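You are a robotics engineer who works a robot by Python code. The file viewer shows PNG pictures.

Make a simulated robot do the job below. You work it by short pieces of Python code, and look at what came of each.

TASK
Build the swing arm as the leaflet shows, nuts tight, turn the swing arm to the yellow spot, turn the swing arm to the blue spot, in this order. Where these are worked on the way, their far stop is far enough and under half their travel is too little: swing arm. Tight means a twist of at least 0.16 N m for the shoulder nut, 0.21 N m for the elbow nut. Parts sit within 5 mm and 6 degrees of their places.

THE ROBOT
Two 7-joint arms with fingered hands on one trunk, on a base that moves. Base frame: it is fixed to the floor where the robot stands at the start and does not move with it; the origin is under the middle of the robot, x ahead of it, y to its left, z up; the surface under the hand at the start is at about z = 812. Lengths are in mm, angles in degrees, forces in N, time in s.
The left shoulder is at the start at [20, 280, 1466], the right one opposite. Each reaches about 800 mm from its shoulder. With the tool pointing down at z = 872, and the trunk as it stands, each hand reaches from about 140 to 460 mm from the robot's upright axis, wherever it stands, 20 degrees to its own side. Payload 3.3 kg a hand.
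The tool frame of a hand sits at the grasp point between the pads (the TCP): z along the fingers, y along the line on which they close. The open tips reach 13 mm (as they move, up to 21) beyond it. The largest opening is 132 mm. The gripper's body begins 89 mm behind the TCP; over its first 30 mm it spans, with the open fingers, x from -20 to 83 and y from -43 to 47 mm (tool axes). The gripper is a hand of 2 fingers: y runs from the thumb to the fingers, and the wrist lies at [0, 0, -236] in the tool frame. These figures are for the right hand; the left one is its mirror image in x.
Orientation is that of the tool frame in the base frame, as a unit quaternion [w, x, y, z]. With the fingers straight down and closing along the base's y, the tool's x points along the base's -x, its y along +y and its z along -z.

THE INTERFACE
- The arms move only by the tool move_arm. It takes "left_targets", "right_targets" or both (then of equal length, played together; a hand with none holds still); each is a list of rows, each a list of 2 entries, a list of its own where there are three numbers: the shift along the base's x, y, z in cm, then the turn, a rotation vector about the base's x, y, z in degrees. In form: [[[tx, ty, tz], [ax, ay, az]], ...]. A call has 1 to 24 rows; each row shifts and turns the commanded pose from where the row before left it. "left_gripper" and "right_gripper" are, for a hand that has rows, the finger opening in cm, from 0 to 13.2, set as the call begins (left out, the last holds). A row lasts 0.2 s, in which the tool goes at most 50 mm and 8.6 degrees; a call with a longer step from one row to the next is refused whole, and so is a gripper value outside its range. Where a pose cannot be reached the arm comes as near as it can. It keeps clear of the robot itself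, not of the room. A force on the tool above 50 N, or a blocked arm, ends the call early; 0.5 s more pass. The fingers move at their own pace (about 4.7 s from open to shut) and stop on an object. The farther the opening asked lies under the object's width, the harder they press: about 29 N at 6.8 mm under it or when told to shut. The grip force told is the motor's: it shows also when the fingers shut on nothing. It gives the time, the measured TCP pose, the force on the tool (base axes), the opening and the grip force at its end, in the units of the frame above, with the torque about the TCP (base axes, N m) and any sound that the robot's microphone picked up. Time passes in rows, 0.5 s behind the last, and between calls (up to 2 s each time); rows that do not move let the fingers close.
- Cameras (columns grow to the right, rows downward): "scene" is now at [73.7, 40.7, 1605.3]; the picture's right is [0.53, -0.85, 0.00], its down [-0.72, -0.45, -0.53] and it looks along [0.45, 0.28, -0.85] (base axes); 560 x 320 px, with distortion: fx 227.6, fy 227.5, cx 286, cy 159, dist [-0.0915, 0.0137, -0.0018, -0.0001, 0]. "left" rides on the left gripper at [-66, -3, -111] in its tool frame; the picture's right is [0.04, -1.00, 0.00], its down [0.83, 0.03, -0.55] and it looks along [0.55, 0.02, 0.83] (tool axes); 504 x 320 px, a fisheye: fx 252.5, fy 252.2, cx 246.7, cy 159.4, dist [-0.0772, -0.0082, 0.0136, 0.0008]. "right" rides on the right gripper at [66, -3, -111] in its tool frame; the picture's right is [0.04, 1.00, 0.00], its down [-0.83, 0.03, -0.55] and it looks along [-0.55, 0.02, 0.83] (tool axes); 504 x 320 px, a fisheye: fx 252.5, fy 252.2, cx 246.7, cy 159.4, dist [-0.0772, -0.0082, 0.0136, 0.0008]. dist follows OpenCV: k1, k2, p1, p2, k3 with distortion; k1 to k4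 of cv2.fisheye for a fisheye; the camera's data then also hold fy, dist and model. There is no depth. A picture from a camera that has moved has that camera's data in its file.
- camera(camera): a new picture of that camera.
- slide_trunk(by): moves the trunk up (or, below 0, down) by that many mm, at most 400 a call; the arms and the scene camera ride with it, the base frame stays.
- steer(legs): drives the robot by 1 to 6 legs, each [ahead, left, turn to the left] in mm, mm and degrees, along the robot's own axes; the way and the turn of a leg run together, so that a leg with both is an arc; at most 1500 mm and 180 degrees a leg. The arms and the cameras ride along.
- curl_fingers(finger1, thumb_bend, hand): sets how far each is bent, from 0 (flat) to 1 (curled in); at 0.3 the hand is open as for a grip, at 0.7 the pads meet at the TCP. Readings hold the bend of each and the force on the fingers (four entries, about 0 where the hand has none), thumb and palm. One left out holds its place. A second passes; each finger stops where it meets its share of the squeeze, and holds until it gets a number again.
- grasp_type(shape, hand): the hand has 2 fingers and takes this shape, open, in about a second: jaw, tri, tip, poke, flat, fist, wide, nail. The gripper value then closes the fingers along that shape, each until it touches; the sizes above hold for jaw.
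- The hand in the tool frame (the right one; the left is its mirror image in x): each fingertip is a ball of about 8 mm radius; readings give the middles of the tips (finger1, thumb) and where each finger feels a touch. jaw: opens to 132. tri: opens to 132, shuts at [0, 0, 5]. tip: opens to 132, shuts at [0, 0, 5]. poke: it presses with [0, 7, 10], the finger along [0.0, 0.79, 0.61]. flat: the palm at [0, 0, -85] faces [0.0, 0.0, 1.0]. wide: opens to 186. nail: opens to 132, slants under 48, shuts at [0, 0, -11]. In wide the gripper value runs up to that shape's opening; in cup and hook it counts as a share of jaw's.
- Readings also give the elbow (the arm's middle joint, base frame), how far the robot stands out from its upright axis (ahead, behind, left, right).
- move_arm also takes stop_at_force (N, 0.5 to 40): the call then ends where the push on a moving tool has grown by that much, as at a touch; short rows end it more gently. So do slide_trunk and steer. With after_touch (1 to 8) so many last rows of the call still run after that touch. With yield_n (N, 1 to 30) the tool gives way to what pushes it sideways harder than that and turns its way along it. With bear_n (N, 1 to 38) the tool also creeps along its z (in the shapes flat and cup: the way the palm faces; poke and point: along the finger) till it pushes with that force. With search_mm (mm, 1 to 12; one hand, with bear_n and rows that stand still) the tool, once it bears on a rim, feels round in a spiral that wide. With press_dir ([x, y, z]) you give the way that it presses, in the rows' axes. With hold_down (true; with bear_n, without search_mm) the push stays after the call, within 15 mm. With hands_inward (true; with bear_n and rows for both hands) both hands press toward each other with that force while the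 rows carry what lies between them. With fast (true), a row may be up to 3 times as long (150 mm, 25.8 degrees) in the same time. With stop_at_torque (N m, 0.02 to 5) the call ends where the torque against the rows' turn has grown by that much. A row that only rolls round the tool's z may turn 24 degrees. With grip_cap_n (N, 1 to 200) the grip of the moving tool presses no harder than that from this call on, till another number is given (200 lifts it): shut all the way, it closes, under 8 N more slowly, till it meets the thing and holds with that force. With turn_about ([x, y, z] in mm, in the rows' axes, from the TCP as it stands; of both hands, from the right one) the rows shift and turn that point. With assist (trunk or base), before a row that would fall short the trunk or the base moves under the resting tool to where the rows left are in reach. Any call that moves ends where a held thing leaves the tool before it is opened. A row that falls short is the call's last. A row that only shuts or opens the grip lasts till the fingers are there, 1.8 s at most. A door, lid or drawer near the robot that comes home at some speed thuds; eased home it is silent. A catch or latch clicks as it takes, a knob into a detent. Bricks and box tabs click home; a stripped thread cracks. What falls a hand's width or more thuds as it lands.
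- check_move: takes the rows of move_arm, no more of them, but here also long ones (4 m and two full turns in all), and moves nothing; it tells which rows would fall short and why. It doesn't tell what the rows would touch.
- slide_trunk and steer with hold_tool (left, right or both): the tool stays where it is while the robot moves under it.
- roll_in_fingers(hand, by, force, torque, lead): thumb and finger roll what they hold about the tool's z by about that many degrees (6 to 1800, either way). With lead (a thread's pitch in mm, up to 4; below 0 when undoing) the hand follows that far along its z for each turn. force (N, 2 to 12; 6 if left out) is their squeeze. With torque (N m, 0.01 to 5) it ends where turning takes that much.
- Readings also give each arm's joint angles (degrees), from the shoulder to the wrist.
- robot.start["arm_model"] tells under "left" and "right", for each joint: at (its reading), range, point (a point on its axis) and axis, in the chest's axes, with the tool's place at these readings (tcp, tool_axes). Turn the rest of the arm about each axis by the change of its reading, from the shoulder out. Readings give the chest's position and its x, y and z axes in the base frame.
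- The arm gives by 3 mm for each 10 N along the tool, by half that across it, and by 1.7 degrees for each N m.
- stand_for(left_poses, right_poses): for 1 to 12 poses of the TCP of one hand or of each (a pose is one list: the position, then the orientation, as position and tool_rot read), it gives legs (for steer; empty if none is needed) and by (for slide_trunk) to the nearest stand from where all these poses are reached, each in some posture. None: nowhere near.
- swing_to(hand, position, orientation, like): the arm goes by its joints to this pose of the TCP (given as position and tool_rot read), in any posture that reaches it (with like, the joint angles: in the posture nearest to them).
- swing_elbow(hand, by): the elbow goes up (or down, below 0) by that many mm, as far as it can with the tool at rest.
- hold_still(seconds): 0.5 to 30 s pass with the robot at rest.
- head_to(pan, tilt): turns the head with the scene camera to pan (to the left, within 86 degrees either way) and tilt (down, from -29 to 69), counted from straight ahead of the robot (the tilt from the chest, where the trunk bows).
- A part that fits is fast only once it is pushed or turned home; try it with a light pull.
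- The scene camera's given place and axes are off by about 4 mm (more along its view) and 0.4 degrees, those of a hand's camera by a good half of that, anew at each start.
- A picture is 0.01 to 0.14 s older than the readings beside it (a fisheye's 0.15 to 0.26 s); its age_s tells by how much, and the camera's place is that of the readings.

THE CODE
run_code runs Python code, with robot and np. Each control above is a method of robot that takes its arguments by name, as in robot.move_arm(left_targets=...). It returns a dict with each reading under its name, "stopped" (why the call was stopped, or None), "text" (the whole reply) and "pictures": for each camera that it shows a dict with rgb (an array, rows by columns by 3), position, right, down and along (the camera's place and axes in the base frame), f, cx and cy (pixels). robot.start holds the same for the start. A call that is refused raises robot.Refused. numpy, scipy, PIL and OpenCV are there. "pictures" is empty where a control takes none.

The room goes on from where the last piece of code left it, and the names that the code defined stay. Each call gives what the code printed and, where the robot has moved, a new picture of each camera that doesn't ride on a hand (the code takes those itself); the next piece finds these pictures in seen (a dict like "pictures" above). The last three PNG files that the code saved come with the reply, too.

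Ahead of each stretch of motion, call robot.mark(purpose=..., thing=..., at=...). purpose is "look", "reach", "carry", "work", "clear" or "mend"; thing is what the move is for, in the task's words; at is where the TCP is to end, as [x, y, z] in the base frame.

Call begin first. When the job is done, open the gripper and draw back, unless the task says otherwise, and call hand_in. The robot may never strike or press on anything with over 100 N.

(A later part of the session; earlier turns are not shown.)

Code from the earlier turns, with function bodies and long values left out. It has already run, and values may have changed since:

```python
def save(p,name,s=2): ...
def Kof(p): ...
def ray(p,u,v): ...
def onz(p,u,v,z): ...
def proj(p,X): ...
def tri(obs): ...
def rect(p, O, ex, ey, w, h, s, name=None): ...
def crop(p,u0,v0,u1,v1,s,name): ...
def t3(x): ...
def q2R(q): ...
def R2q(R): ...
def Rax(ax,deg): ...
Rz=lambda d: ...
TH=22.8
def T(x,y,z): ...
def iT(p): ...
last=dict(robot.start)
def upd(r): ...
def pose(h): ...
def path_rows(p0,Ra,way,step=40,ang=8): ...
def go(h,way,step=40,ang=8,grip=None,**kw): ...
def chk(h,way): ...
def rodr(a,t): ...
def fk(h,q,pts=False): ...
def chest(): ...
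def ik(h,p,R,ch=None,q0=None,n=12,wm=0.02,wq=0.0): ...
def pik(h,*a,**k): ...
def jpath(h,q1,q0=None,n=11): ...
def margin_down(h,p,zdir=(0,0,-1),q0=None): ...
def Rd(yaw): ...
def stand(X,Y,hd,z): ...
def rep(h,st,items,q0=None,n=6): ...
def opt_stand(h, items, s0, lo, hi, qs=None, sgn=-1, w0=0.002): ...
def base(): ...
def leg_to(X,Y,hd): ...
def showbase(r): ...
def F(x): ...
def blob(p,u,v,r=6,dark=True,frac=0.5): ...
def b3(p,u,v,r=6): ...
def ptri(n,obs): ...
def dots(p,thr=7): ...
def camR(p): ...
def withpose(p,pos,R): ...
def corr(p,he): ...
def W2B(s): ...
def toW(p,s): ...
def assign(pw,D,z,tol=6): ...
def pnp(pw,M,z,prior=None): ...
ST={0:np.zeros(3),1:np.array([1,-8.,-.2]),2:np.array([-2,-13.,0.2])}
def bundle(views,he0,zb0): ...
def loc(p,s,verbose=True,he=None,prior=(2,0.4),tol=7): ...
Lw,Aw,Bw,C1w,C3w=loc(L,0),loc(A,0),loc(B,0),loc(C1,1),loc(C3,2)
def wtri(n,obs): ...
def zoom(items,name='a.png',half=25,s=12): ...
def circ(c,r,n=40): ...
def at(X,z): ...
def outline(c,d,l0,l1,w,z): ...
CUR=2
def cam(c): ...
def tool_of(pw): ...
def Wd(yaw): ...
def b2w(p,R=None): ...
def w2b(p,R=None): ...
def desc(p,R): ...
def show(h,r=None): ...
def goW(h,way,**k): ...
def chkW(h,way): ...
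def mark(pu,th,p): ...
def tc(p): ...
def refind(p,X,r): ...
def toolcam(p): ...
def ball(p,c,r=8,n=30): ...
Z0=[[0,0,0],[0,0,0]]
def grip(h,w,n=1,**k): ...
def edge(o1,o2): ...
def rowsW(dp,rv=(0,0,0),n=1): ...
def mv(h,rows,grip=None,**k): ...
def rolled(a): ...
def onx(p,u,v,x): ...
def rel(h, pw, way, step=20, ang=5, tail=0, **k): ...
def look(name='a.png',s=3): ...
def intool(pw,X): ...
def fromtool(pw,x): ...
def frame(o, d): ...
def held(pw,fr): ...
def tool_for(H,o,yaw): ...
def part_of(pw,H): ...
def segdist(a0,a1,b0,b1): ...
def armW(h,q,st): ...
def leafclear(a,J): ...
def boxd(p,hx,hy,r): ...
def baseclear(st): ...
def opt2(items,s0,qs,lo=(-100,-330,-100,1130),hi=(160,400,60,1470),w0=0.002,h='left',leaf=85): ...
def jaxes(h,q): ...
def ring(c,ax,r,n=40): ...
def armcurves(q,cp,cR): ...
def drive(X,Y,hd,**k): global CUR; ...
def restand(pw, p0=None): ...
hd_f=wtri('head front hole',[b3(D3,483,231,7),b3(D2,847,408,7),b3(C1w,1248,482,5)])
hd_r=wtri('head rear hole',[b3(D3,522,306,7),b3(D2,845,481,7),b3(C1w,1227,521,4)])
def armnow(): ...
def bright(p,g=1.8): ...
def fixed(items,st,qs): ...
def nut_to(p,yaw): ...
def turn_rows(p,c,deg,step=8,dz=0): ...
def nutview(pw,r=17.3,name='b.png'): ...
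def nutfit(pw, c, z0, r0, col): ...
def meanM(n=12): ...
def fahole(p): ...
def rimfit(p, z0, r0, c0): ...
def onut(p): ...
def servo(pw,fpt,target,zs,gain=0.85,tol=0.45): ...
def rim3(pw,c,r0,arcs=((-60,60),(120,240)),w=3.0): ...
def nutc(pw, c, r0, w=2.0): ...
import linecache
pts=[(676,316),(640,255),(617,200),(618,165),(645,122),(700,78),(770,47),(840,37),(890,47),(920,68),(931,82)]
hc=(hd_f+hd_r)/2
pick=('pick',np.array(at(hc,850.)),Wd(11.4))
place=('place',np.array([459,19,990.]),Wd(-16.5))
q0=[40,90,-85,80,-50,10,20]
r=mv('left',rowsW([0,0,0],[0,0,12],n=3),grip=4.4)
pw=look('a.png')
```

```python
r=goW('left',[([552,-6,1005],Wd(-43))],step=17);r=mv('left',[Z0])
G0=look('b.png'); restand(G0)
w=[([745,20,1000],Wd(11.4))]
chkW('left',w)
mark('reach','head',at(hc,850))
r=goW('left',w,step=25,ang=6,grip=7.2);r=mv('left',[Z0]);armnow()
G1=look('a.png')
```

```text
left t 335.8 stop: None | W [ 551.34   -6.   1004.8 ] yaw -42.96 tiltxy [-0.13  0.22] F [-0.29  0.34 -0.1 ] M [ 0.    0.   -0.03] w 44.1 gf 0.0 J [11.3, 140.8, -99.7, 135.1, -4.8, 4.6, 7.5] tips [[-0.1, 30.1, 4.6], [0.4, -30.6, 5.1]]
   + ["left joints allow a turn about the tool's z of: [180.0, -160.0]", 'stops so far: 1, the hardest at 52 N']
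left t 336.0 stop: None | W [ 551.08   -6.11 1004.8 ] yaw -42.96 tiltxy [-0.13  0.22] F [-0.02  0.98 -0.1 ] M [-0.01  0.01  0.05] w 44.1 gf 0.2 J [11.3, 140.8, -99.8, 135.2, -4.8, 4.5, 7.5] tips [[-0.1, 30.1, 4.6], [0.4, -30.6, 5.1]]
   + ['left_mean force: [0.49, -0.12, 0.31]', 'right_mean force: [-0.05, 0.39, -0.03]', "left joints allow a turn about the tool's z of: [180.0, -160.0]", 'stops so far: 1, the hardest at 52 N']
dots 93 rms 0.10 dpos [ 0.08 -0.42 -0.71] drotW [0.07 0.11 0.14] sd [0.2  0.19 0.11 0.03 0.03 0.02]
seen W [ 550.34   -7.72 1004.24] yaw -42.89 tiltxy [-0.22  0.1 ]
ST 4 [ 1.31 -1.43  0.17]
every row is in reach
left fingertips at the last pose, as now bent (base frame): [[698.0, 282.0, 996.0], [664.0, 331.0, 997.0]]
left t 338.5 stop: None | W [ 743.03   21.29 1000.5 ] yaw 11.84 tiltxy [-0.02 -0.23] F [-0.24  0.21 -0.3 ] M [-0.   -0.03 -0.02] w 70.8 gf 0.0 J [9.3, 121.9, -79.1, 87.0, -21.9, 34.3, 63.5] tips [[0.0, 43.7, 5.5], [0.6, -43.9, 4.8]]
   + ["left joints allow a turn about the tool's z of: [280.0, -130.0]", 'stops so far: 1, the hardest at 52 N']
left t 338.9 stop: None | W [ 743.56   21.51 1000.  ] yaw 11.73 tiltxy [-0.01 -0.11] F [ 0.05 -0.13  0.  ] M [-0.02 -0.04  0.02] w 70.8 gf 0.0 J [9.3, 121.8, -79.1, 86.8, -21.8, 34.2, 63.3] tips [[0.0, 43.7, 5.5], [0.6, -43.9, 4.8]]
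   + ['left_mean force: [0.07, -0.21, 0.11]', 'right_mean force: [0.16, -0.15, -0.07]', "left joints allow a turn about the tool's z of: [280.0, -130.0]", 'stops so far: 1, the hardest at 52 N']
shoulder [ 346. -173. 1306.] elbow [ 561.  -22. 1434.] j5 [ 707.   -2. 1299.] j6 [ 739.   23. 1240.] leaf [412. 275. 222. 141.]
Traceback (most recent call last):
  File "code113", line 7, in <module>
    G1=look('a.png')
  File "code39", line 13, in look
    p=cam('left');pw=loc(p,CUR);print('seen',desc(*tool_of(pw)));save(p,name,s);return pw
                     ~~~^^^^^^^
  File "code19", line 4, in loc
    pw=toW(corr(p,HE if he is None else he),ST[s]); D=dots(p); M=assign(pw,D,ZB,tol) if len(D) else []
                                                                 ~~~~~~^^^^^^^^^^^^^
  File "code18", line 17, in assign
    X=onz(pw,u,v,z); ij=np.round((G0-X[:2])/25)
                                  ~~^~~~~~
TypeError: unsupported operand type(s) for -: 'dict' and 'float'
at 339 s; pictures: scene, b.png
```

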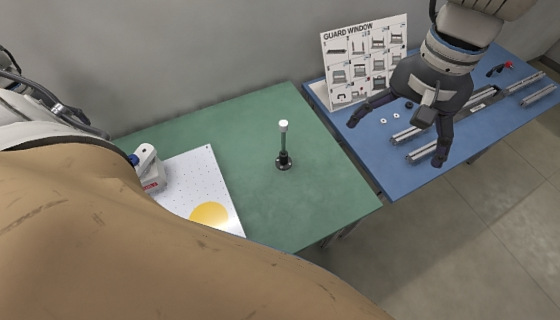

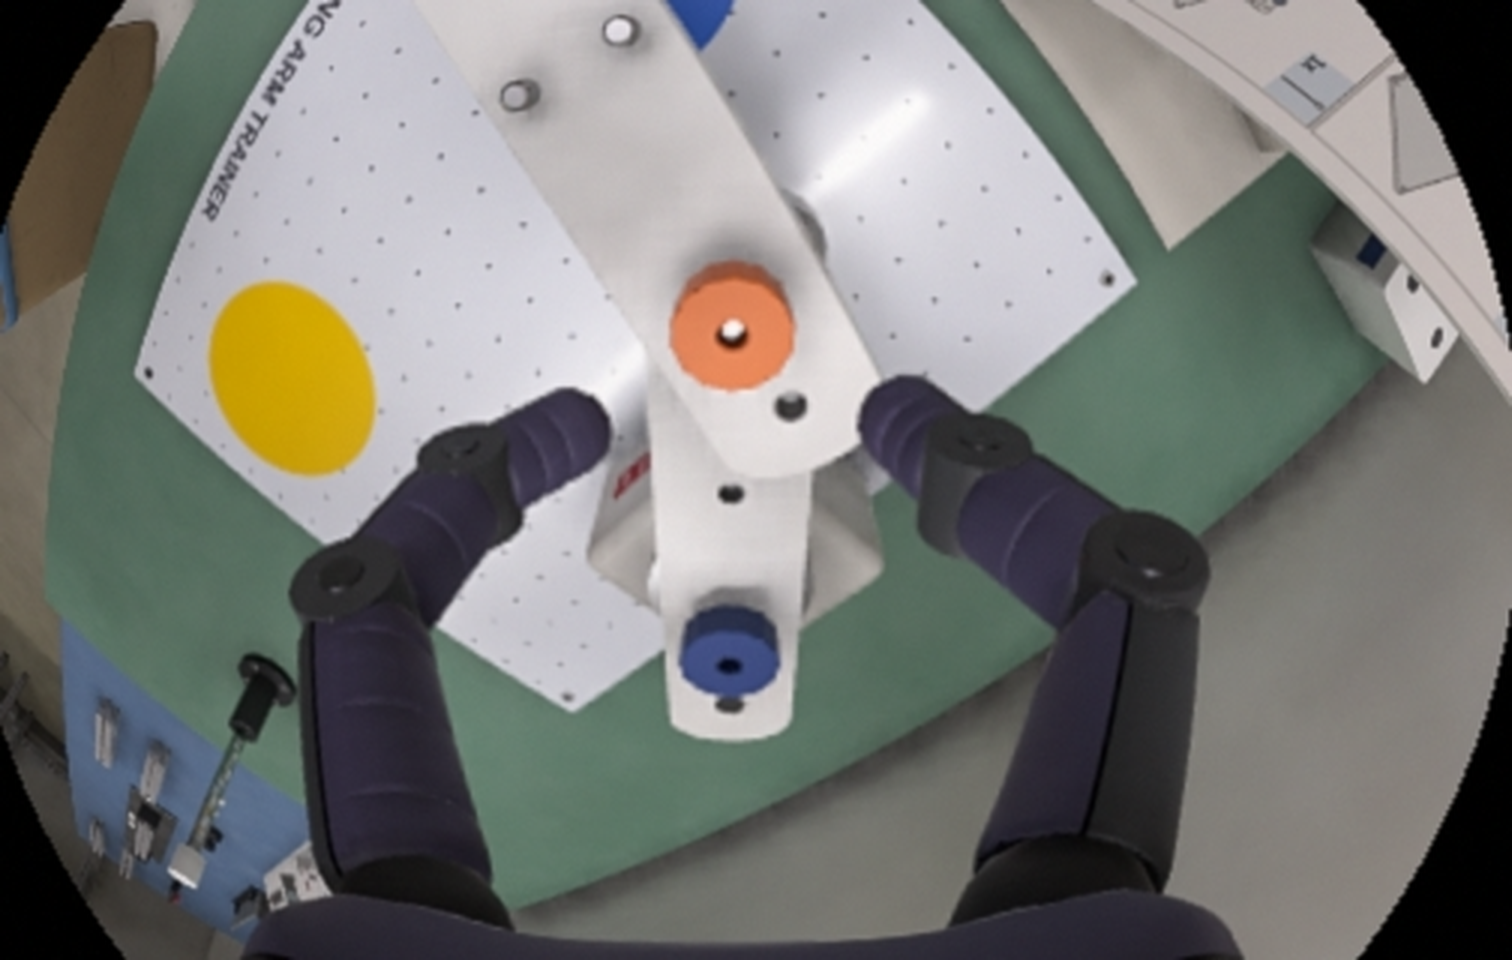

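```python
N8=G0
G0=np.array([665.,99.])
K0=look('a.png')
r=drive(95,90,-50,hold_tool='left');armnow()
K1=look('a.png')
```

```text
dots 10 rms 0.04 dpos [-0.63  1.8   0.17] drotW [0.01 0.1  0.11] sd [0.56 1.13 0.92 0.27 0.08 0.06]
seen W [ 743.31   23.47 1000.88] yaw 11.68 tiltxy [-0.06 -0.13]
stand 5 [95.23 49.61  0.  ] -51.06662680625015 chest z 1305.6 None stands out [499.0, 307.0, 532.0, 339.0]
left t 346.6 stop: None | W [ 742.48   20.77 1001.5 ] yaw 11.37 tiltxy [ 0.11 -0.01] F [ 0.32 -0.79  0.8 ] M [ 0.01 -0.    0.01] w 70.8 gf 0.0 J [-56.7, 143.0, 14.3, 79.8, -39.0, 33.5, 103.3] tips [[0.0, 43.7, 5.5], [0.6, -43.9, 4.8]]
   + ['stops so far: 1, the hardest at 52 N', 'cut short: leg 1']
shoulder [ 326.  210. 1306.] elbow [ 593.  151. 1412.] j5 [ 697.   23. 1300.] j6 [ 737.   21. 1241.] leaf [346. 263. 223. 142.]
dots 10 rms 0.05 dpos [-0.03  4.35  0.17] drotW [-0.17 -0.01  0.23] sd [0.56 1.14 0.91 0.27 0.08 0.06]
seen W [ 740.98   23.57 1000.38] yaw 11.40 tiltxy [ 0.21 -0.15]
at 347 s; pictures: scene, a.png
```

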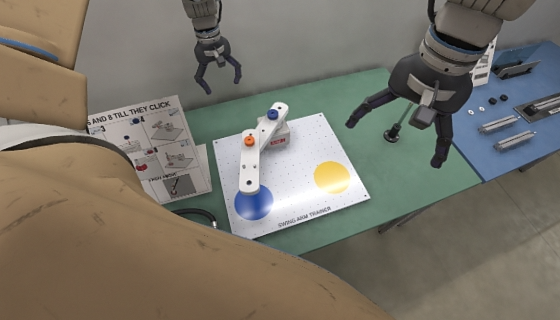

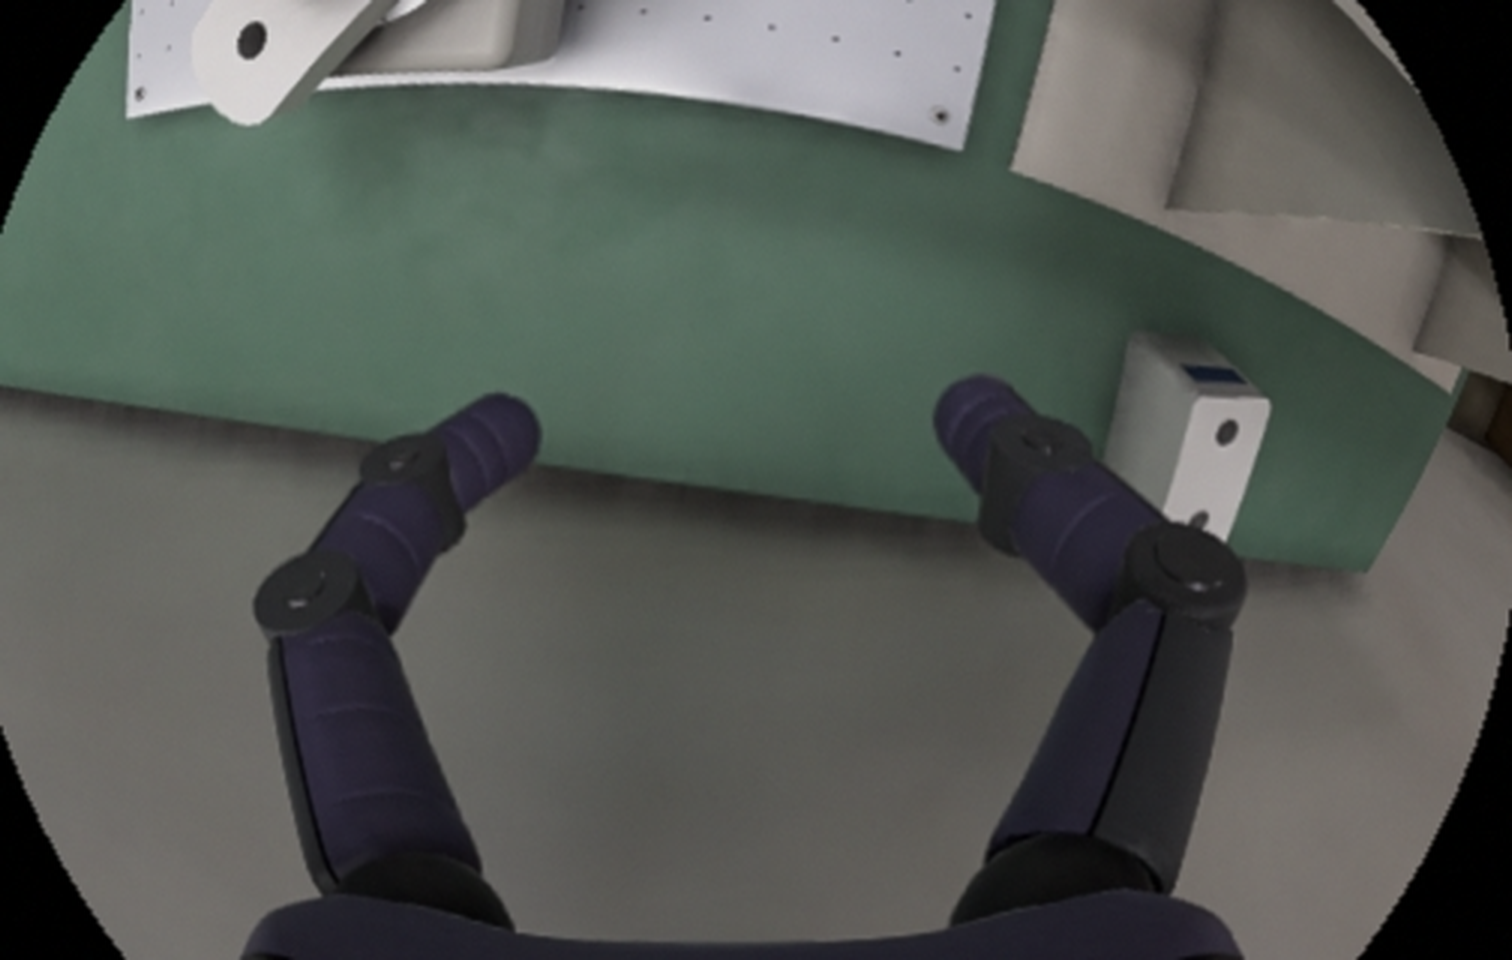

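```python
restand(K1)
w=[([790,90,985],Wd(11.4)),([798,200,945],Wd(11.4)),(at(hc,915),Wd(11.4))]
chkW('left',w+[(at(hc,855),Wd(11.4))])
chkW('left',w+[(at(hc,855),Wd(11.4)),(at(hc,900),Wd(11.4)),([780,60,1000],Wd(5)),([620,20,1060],Wd(-5)),([459,19,1060],Wd(-16)),([459,19,990],Wd(-16))])
st=(95,52,-51)
fixed([pick],st+(1305,),[last['left_joint angles']])
for z in (1305,1400,1470):
    fixed([place],st+(z,),[[14,100,-100,110,-2,-4,-5]]);fixed([place],st+(z,),[last['left_joint angles']])
```

```text
ST 5 [ 2.74 -4.13  0.13]
left hand would fall short: row 4 (row 4: joint 1 at its end (1 is at the shoulder); short by 50.0 mm and 0.0 degrees; another posture of the arm reaches the last pose; with assist the robot looks for a place from which the rows are in reach)
left fingertips at the last pose, as now bent (base frame): [[664.0, 505.0, 850.0], [614.0, 578.0, 850.0]]
left hand would fall short: row 4, 5 (row 4: joint 1 at its end (1 is at the shoulder); short by 50.0 mm and 0.0 degrees; another posture of the arm reaches the last pose; with assist the robot looks for a place from which the rows are in reach)
left fingertips at the last pose, as now bent (base frame): [[424.0, 148.0, 985.0], [413.0, 235.0, 985.0]]
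stand [  95.   52.  -51. 1305.] cost 691.84 [161.  20.]
  pick [-66. 114.  -3.  74. -16.  19.  80.] err 29.4 m 0 elbow [ 601.  292. 1328.] j5 [ 723.  266. 1172.] leaf [269. 121.  98.  94.]
stand [  95.   52.  -51. 1305.] cost 4.79 [161.  20.]
  place [ 113.   38. -125.  138.  -63.   -2.  128.] err 0.1 m 6 elbow [ 591.  138. 1388.] j5 [ 461.   16. 1297.] leaf [327. 312. 282. 233.]
stand [  95.   52.  -51. 1305.] cost 13.85 [161.  20.]
  place [-62. 145.  47. 138. -56.  -2. 128.] err 0.3 m 2 elbow [ 582.  132. 1409.] j5 [ 462.   17. 1297.] leaf [347. 321. 282. 233.]
stand [  95.   52.  -51. 1400.] cost 1.99 [161.  20.]
  place [  91.   38. -123.  127.  -62.  -18.  118.] err 0.0 m 17 elbow [ 599.  127. 1390.] j5 [ 475.    3. 1294.] leaf [329. 309. 282. 233.]
stand [  95.   52.  -51. 1400.] cost 546.03 [161.  20.]
  place [-66. 147.  21. 131. -27. -13. 110.] err 25.0 m 0 elbow [ 587.  123. 1480.] j5 [ 509.   44. 1313.] leaf [417. 303. 262. 211.]
stand [  95.   52.  -51. 1470.] cost 1.42 [161.  20.]
  place [  75.   38. -119.  114.  -58.  -25.  106.] err 0.0 m 26 elbow [ 591.  135. 1396.] j5 [ 485.    3. 1290.] leaf [336. 308. 282. 233.]
stand [  95.   52.  -51. 1470.] cost 3688.98 [161.  20.]
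  place [-66. 147.   9. 127. -12. -11. 101.] err 79.7 m 0 elbow [ 589.  128. 1547.] j5 [ 536.   72. 1363.] leaf [482. 327. 279. 203.]
at 347 s; pictures: scene
```

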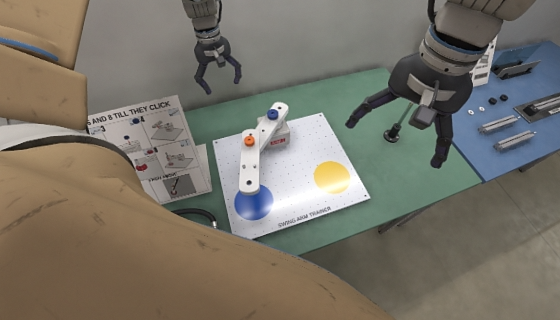

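```python
def stnow():
    p,h=base(); p=b2w(p); return (p[0],p[1],h-TH-ST[CUR][2],last['chest position'][2])
st=stnow(); print(st)
def simswing(q0,q1,st,h='left',n=11):
    for s in np.linspace(0,1,n):
        q=np.array(q0)+(np.array(q1)-np.array(q0))*s; a,B_,J=armW(h,q,st)
        print('%.1f'%s,'tcp',a.round(),'z',B_[:,2].round(2),'cam',(a+B_@[-83,0,-111]).round(),'wrist',J[5].round(),'elbow',J[3].round(),'leaf',leafclear(a,J).round())
for tgt in ([798,255,1000],[798,255,930],[800,150,980]):
    x=fixed([('t',np.array(tgt,float),Wd(11.4))],st,[[73,56,-117,50,-55,25,52]])
    simswing(last['left_joint angles'],x[4:],st)
```

```text
(np.float64(93.70796654291637), np.float64(51.974534036421474), np.float64(-51.02842426679179), 1305.6)
stand [  94.   52.  -51. 1306.] cost 3.59 [162.  22.]
  t [ 113.   71. -134.   51.  -77.   20.   42.] err 0.1 m 7 elbow [ 598.  296. 1335.] j5 [ 786.  234. 1303.] leaf [275. 253. 217. 136.]
0.0 tcp [ 733.   22. 1010.] z [ 0.01 -0.01 -1.  ] cam [ 650.    7. 1120.] wrist [ 730.   24. 1247.] elbow [ 584.  155. 1415.] leaf [351. 265. 224. 138.]
0.1 tcp [ 820.  127. 1088.] z [ 0.2   0.   -0.98] cam [ 722.   96. 1181.] wrist [ 773.  127. 1320.] elbow [ 574.  221. 1450.] leaf [377. 312. 277. 176.]
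0.2 tcp [ 851.  243. 1129.] z [ 0.29  0.02 -0.96] cam [ 752.  196. 1214.] wrist [ 783.  237. 1355.] elbow [ 557.  288. 1460.] leaf [387. 345. 313. 217.]
0.3 tcp [ 841.  340. 1123.] z [ 0.29  0.03 -0.96] cam [ 750.  282. 1209.] wrist [ 773.  334. 1349.] elbow [ 541.  345. 1444.] leaf [385. 340. 302. 203.]
0.4 tcp [ 811.  398. 1078.] z [ 0.23 -0.   -0.97] cam [ 731.  338. 1174.] wrist [ 756.  399. 1309.] elbow [ 531.  386. 1411.] leaf [368. 305. 258. 156.]
0.5 tcp [ 777.  411. 1018.] z [ 0.14 -0.06 -0.99] cam [ 707.  356. 1124.] wrist [ 744.  426. 1252.] elbow [ 530.  407. 1369.] leaf [331. 254. 200. 104.]
0.6 tcp [751. 388. 964.] z [ 0.04 -0.12 -0.99] cam [ 688.  343. 1079.] wrist [ 741.  418. 1198.] elbow [ 539.  406. 1329.] leaf [292. 207. 151.  80.]
0.7 tcp [738. 346. 930.] z [-0.04 -0.15 -0.99] cam [ 678.  312. 1051.] wrist [ 748.  383. 1164.] elbow [ 554.  387. 1301.] leaf [259. 181. 127.  79.]
0.8 tcp [742. 302. 924.] z [-0.09 -0.14 -0.99] cam [ 680.  278. 1046.] wrist [ 763.  335. 1157.] elbow [ 573.  358. 1291.] leaf [243. 181. 134.  91.]
0.9 tcp [763. 269. 947.] z [-0.08 -0.09 -0.99] cam [ 694.  251. 1066.] wrist [ 782.  289. 1182.] elbow [ 590.  324. 1303.] leaf [248. 207. 165. 109.]
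1.0 tcp [ 798.  255. 1000.] z [ 0. -0. -1.] cam [ 717.  238. 1111.] wrist [ 798.  255. 1236.] elbow [ 598.  296. 1335.] leaf [275. 253. 217. 136.]
stand [  94.   52.  -51. 1306.] cost 0.60 [162.  22.]
  t [  92.   70. -124.   48.  -66.   21.   45.] err 0.0 m 18 elbow [ 602.  286. 1297.] j5 [ 784.  233. 1232.] leaf [238. 196. 168. 135.]
0.0 tcp [ 733.   22. 1010.] z [ 0.01 -0.01 -1.  ] cam [ 650.    7. 1120.] wrist [ 730.   24. 1247.] elbow [ 584.  155. 1415.] leaf [351. 265. 224. 138.]
0.1 tcp [ 816.  121. 1077.] z [ 0.18 -0.01 -0.98] cam [ 720.   91. 1172.] wrist [ 773.  122. 1309.] elbow [ 577.  217. 1445.] leaf [373. 303. 268. 169.]
0.2 tcp [ 851.  229. 1113.] z [ 0.27  0.01 -0.96] cam [ 753.  185. 1200.] wrist [ 787.  226. 1341.] elbow [ 564.  279. 1452.] leaf [382. 333. 301. 209.]
0.3 tcp [ 849.  325. 1109.] z [ 0.28  0.02 -0.96] cam [ 756.  270. 1196.] wrist [ 782.  319. 1336.] elbow [ 551.  333. 1439.] leaf [379. 329. 293. 202.]
0.4 tcp [ 825.  388. 1071.] z [ 0.24  0.01 -0.97] cam [ 741.  329. 1164.] wrist [ 768.  387. 1300.] elbow [ 542.  374. 1409.] leaf [363. 297. 255. 162.]
0.5 tcp [ 794.  413. 1014.] z [ 0.17 -0.03 -0.99] cam [ 719.  356. 1116.] wrist [ 754.  421. 1247.] elbow [ 539.  396. 1371.] leaf [329. 249. 200. 117.]
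0.6 tcp [766. 404. 957.] z [ 0.08 -0.08 -0.99] cam [ 698.  353. 1067.] wrist [ 747.  422. 1192.] elbow [ 544.  399. 1331.] leaf [291. 200. 149.  90.]
0.7 tcp [749. 370. 914.] z [-0.   -0.11 -0.99] cam [ 685.  330. 1030.] wrist [ 749.  396. 1149.] elbow [ 556.  385. 1298.] leaf [256. 165. 116.  83.]
0.8 tcp [747. 327. 892.] z [-0.05 -0.11 -0.99] cam [ 683.  297. 1011.] wrist [ 760.  353. 1127.] elbow [ 572.  358. 1280.] leaf [232. 153. 112.  92.]
0.9 tcp [764. 286. 897.] z [-0.06 -0.07 -1.  ] cam [ 693.  264. 1014.] wrist [ 778.  302. 1132.] elbow [ 589.  323. 1279.] leaf [225. 164. 131. 110.]
1.0 tcp [798. 255. 930.] z [ 0. -0. -1.] cam [ 717.  239. 1041.] wrist [ 798.  255. 1166.] elbow [ 602.  286. 1297.] leaf [238. 196. 168. 135.]
stand [  94.   52.  -51. 1306.] cost 1.44 [162.  22.]
  t [ 103.   57. -130.   50.  -71.   24.   56.] err 0.0 m 13 elbow [ 610.  225. 1328.] j5 [ 779.  130. 1281.] leaf [266. 238. 205. 140.]
0.0 tcp [ 733.   22. 1010.] z [ 0.01 -0.01 -1.  ] cam [ 650.    7. 1120.] wrist [ 730.   24. 1247.] elbow [ 584.  155. 1415.] leaf [351. 265. 224. 138.]
0.1 tcp [ 815.  129. 1076.] z [ 0.17 -0.01 -0.99] cam [ 721.   97. 1172.] wrist [ 774.  132. 1309.] elbow [ 577.  225. 1444.] leaf [373. 302. 268. 168.]
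0.2 tcp [ 841.  241. 1102.] z [ 0.24 -0.01 -0.97] cam [ 750.  193. 1194.] wrist [ 786.  242. 1332.] elbow [ 564.  292. 1446.] leaf [378. 326. 292. 197.]
0.3 tcp [ 829.  327. 1082.] z [ 0.22 -0.02 -0.98] cam [ 748.  271. 1178.] wrist [ 777.  333. 1312.] elbow [ 552.  347. 1424.] leaf [370. 309. 270. 175.]
0.4 tcp [ 797.  370. 1029.] z [ 0.15 -0.07 -0.99] cam [ 729.  314. 1135.] wrist [ 762.  387. 1262.] elbow [ 545.  383. 1385.] leaf [340. 264. 217. 127.]
0.5 tcp [762. 367. 966.] z [ 0.05 -0.14 -0.99] cam [ 705.  317. 1082.] wrist [ 750.  400. 1200.] elbow [ 547.  395. 1340.] leaf [298. 208. 157.  91.]
0.6 tcp [734. 329. 914.] z [-0.06 -0.19 -0.98] cam [ 686.  290. 1038.] wrist [ 747.  375. 1145.] elbow [ 557.  383. 1299.] leaf [256. 162. 113.  78.]
0.7 tcp [721. 274. 885.] z [-0.14 -0.21 -0.97] cam [ 675.  245. 1013.] wrist [ 754.  323. 1114.] elbow [ 574.  353. 1273.] leaf [225. 141. 101.  82.]
0.8 tcp [727. 220. 885.] z [-0.17 -0.17 -0.97] cam [ 676.  198. 1012.] wrist [ 768.  261. 1114.] elbow [ 592.  311. 1268.] leaf [214. 148. 115.  95.]
0.9 tcp [754. 177. 915.] z [-0.13 -0.1  -0.99] cam [ 692.  159. 1038.] wrist [ 785.  199. 1149.] elbow [ 606.  265. 1287.] leaf [228. 182. 148. 112.]
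1.0 tcp [800. 150. 980.] z [ 0. -0. -1.] cam [ 719.  134. 1091.] wrist [ 800.  150. 1216.] elbow [ 610.  225. 1328.] leaf [266. 238. 205. 140.]
at 347 s; pictures: none, as the robot has not moved
```

```python
st2=st[:3]+(1425,)
for tgt in ([780,255,1070],[760,255,1090]):
    x=fixed([('t',np.array(tgt,float),Wd(11.4))],st2,[[73,56,-117,50,-55,25,52]])
    simswing(last['left_joint angles'],x[4:],st2)
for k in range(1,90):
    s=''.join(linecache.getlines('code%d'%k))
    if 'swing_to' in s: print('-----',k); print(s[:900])
```

```text
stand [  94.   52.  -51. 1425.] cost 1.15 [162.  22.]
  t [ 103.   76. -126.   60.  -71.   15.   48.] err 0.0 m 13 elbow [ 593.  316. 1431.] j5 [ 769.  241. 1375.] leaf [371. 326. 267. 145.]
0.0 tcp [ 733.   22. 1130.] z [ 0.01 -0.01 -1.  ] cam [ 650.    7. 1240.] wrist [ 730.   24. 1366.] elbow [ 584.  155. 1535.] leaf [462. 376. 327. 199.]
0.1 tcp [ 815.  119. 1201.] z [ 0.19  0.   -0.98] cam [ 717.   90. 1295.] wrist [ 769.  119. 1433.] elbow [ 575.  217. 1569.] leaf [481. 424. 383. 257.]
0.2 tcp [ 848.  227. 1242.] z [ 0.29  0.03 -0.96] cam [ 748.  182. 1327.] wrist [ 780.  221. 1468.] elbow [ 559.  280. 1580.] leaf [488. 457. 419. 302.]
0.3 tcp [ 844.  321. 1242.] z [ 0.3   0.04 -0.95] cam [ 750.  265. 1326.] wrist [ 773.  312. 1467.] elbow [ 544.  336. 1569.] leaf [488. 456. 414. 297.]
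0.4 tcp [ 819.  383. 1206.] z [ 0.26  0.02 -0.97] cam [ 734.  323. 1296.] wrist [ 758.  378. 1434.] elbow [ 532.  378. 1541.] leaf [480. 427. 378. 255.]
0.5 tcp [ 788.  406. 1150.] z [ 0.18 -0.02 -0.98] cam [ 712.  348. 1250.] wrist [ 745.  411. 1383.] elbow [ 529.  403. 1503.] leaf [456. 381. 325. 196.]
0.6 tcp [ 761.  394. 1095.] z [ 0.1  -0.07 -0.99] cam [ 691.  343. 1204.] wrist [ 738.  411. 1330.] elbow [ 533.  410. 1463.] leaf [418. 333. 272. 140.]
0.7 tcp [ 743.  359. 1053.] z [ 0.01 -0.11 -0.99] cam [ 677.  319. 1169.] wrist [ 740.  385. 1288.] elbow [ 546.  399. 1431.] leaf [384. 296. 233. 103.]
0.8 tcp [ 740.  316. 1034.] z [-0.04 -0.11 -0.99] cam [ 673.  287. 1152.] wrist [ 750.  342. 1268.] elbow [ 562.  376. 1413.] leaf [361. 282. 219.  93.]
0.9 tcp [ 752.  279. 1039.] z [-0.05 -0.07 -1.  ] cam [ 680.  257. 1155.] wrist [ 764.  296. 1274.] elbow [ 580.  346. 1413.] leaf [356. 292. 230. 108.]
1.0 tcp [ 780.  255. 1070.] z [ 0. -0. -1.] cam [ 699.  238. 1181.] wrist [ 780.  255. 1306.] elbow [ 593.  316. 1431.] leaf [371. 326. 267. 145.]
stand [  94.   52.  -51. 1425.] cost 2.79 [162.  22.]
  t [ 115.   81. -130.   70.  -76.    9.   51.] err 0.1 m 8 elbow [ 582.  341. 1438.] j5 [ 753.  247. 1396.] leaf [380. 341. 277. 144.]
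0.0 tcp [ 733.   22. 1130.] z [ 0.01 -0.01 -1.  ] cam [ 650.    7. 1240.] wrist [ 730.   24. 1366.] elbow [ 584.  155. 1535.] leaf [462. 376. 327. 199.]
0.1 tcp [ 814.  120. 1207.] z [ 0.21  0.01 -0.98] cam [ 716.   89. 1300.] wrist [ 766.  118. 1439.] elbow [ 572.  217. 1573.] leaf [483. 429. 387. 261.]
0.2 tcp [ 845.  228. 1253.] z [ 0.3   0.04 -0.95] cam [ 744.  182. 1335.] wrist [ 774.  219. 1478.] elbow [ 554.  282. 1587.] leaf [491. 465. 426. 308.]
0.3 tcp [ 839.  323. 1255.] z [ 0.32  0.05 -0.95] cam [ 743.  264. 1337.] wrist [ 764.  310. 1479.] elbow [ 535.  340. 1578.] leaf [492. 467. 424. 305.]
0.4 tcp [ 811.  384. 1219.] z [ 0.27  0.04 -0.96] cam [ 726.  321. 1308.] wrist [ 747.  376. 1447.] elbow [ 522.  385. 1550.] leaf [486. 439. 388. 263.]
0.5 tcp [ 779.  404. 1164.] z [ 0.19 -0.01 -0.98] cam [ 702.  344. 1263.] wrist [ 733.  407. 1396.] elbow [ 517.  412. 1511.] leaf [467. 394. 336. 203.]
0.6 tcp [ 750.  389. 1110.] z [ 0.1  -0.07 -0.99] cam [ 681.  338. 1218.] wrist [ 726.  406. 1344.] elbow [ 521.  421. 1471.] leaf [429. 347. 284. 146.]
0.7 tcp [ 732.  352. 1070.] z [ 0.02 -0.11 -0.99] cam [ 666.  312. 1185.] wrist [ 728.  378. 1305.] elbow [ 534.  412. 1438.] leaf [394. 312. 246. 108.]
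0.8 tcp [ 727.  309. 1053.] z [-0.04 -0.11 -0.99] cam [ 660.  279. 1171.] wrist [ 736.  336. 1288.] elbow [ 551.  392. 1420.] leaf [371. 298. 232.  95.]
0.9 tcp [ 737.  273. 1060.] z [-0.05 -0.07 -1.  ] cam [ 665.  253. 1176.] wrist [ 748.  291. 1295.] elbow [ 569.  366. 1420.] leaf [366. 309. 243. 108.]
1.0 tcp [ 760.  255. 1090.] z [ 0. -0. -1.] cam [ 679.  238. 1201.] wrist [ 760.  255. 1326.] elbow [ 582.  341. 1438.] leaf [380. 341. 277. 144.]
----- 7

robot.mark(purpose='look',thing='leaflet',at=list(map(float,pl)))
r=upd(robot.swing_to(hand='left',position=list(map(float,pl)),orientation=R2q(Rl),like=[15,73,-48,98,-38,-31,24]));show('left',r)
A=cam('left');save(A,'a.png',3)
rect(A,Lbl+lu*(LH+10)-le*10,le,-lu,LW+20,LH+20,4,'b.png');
at 347 s; pictures: none, as the robot has not moved
```

```python
r=upd(robot.slide_trunk(by=150)); show('left',r)
pb,Rb=w2b([782,255,1100],Wd(11.4))
r=upd(robot.swing_to(hand='left',position=F(pb),orientation=R2q(Rb),like=[100,76,-124,60,-70,15,48])); show('left',r); armnow()
K2=look('a.png')
```

```text
left t 348.9 stop: None | W [ 740.78   23.1  1150.  ] yaw 11.40 tiltxy [ 0.11 -0.01] F [ 0.63 -0.05  0.  ] M [ 0.01 -0.02 -0.01] w 70.8 gf 0.1 J [-59.1, 140.5, 20.6, 78.1, -45.6, 31.6, 99.3] tips [[0.0, 43.7, 5.5], [0.6, -43.9, 4.8]]
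   + ['stops so far: 1, the hardest at 52 N']
left t 354.1 stop: None | W [ 781.69  255.86 1100.4 ] yaw 11.73 tiltxy [-0.14 -0.22] F [0.17 0.15 0.1 ] M [ 0.   -0.02  0.  ] w 70.9 gf 0.0 J [98.9, 78.8, -116.3, 62.6, -75.0, 9.6, 47.2] tips [[0.0, 43.7, 5.5], [0.6, -43.9, 4.8]]
   + ['stops so far: 1, the hardest at 52 N']
shoulder [ 324.  216. 1454.] elbow [ 594.  329. 1454.] j5 [ 770.  247. 1409.] j6 [ 777.  257. 1339.] leaf [394. 358. 295. 165.]
few dots 0
seen W [ 781.55  253.95 1100.43] yaw 11.41 tiltxy [-0.14 -0.09]
at 354 s; pictures: scene, a.png
```

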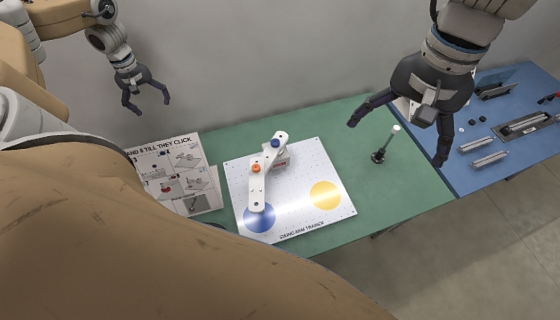

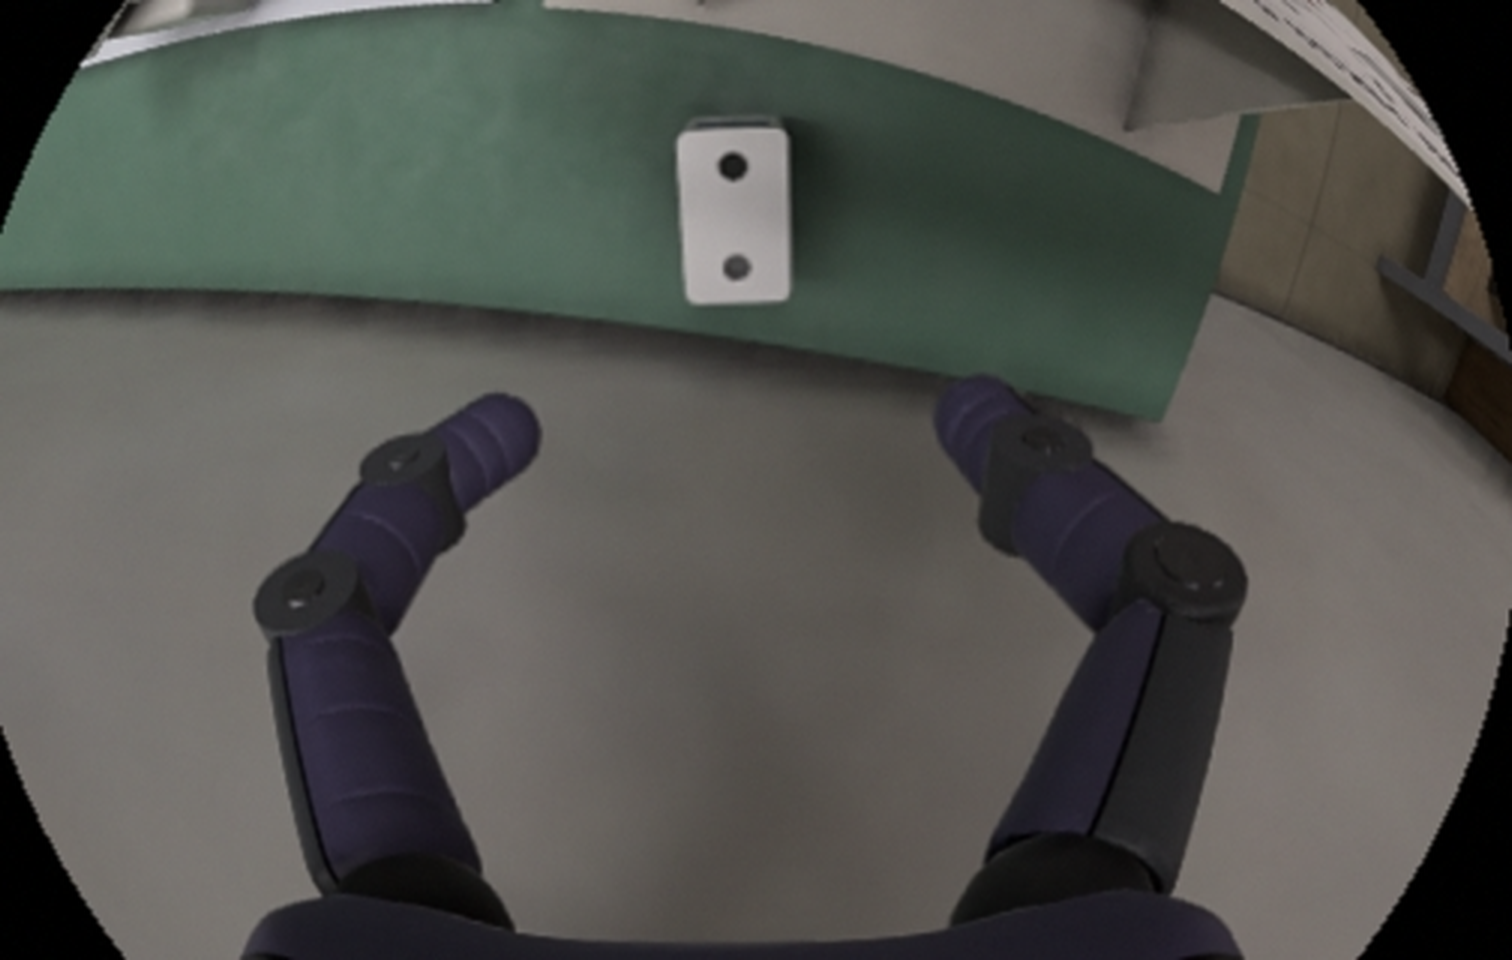

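```python
of=b3(K2,733,165,8); orr=b3(K2,737,267,8)
f_=onz(*of,870); r_=onz(*orr,870); print(f_,r_,np.linalg.norm(f_-r_),np.degrees(np.arctan2(*(r_-f_)[1::-1])))
fr=frame(f_,r_-f_)
for nm,(u,v) in dict(front=(733,127),rear=(738,303),l=(681,215),r=(791,215)).items(): print(nm,(fr[1].T@(onz(K2,t3(u),t3(v),870)-fr[0])).round(1))
hc=(f_+r_)/2
r=rel('left',K2,[(at(hc,1045),Wd(11.6))],step=15);armnow()
r=upd(robot.slide_trunk(by=-145)); show('left',r);armnow()
K3=look('a.png')
of3=refind(K3,f_,12); or3=refind(K3,r_,10); print(onz(*of3,870),onz(*or3,870)); wtri('f',[of,of3]); wtri('r',[orr,or3])
```

```text
[772.77 250.21 870.  ] [821.9  259.92 870.  ] 50.07819625523594 11.183261217503745
front [-19.    0.8   0. ]
rear [68.4  0.2  0. ]
l [ 22.8 -24.6   0. ]
r [24.5 26.1  0. ]
left t 355.3 stop: None | W [ 798.21  256.91 1044.2 ] yaw 11.73 tiltxy [0.14 0.22] F [ 0.04  0.85 -0.1 ] M [-0.02 -0.   -0.03] w 70.9 gf 0.1 J [84.5, 71.3, -117.9, 51.2, -61.8, 18.2, 47.5] tips [[0.0, 43.7, 5.5], [0.6, -43.9, 4.8]]
   + ["left joints allow a turn about the tool's z of: [230.0, -140.0]", 'stops so far: 1, the hardest at 52 N']
shoulder [ 324.  216. 1454.] elbow [ 605.  295. 1430.] j5 [ 779.  238. 1351.] j6 [ 793.  256. 1283.] leaf [367. 307. 252. 145.]
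left t 357.6 stop: None | W [797.75 255.58 899.4 ] yaw 11.73 tiltxy [0.25 0.21] F [-0.93 -0.15  0.4 ] M [-0.01  0.    0.  ] w 70.9 gf 0.1 J [63.9, 69.9, -78.1, 40.8, -74.5, 3.6, 33.0] tips [[0.0, 43.7, 5.5], [0.6, -43.9, 4.8]]
   + ['stops so far: 1, the hardest at 52 N']
shoulder [ 324.  214. 1312.] elbow [ 602.  291. 1261.] j5 [ 792.  251. 1211.] j6 [ 794.  255. 1140.] leaf [203. 172. 150. 132.]
few dots 0
seen W [797.69 255.4  899.82] yaw 11.46 tiltxy [0.14 0.28]
[771.95 249.64 870.  ] [820.65 259.36 870.  ]
f [774.   250.1  862.89] [0.2, 0.2]
r [823.19 259.94 865.97] [0.2, 0.2]
at 358 s; pictures: scene, a.png
```

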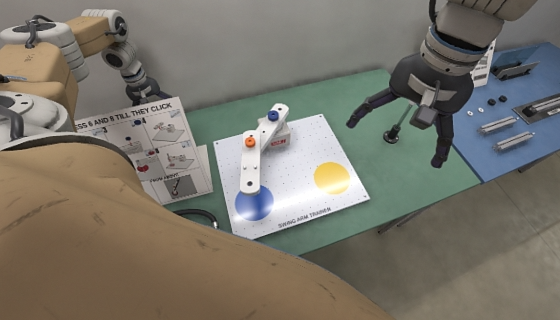

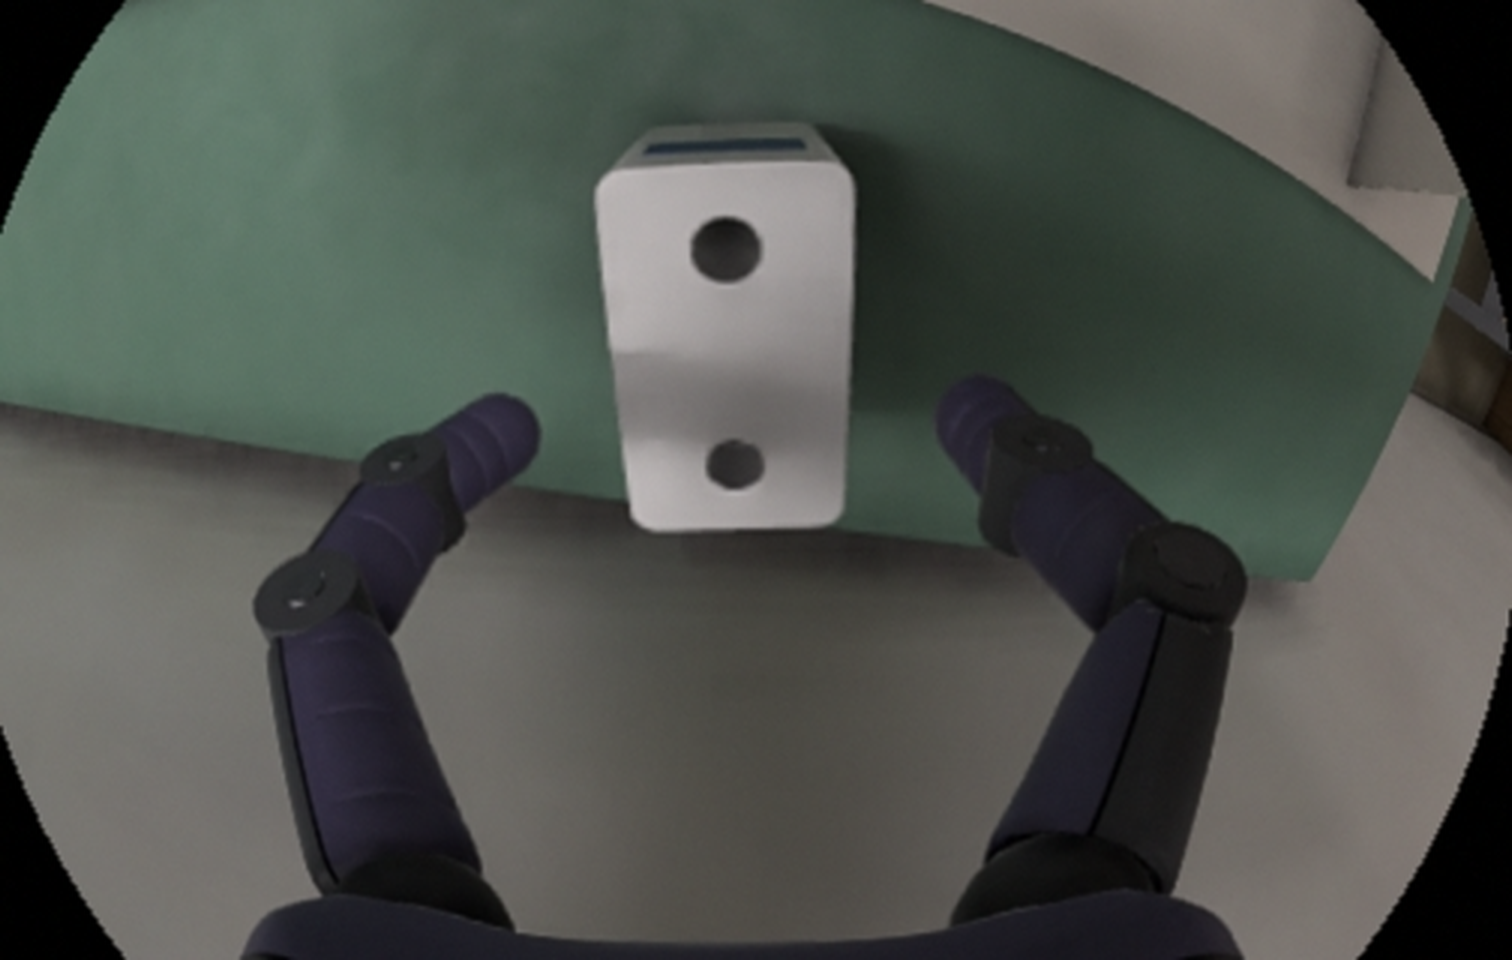

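```python
f_=onz(*of3,869.5); r_=onz(*or3,869.5); hc=(f_+r_)/2; hy=np.degrees(np.arctan2(*(r_-f_)[1::-1])); print(hc,hy)
mark('reach','head',at(hc,859))
r=rel('left',K3,[(at(hc,859),Wd(hy))],step=10,tail=2,stop_at_force=8);armnow()
K4=look('a.png')
of4=refind(K4,f_,20); or4=refind(K4,r_,16); print(onz(*of4,869.5),onz(*or4,869.5)); wtri('f',[of4,of3]); wtri('r',[or4,or3])
print(intool(K4,(onz(*of4,869.5)+onz(*or4,869.5))/2))
```

```text
[796.53 254.53 869.5 ] 11.297746042063567
left t 360.5 stop: None | W [796.47 255.36 859.5 ] yaw 11.62 tiltxy [-0.15 -0.33] F [-0.74  0.31  0.3 ] M [-0.01 -0.02  0.  ] w 70.9 gf 0.0 J [59.1, 63.4, -80.3, 29.7, -68.7, 9.2, 29.4] tips [[0.0, 43.7, 5.5], [0.6, -43.9, 4.8]]
   + ['left_mean force: [-0.25, -0.24, -0.23]', 'right_mean force: [0.19, -0.08, 0.06]', "left joints allow a turn about the tool's z of: [230.0, -170.0]", 'stops so far: 1, the hardest at 52 N']
shoulder [ 325.  214. 1312.] elbow [ 602.  265. 1235.] j5 [ 790.  246. 1169.] j6 [ 794.  257. 1099.] leaf [179. 138. 135. 131.]
few dots 0
seen W [795.73 255.33 858.74] yaw 11.58 tiltxy [-0.11 -0.2 ]
[772.24 251.44 869.5 ] [820.12 261.65 869.5 ]
f [770.92 250.39 872.95] [0.9, 0.9]
r [821.4  260.68 868.38] [1.2, 1.2]
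[  0.65  -1.07 -10.76]
at 360 s; pictures: scene, a.png
```

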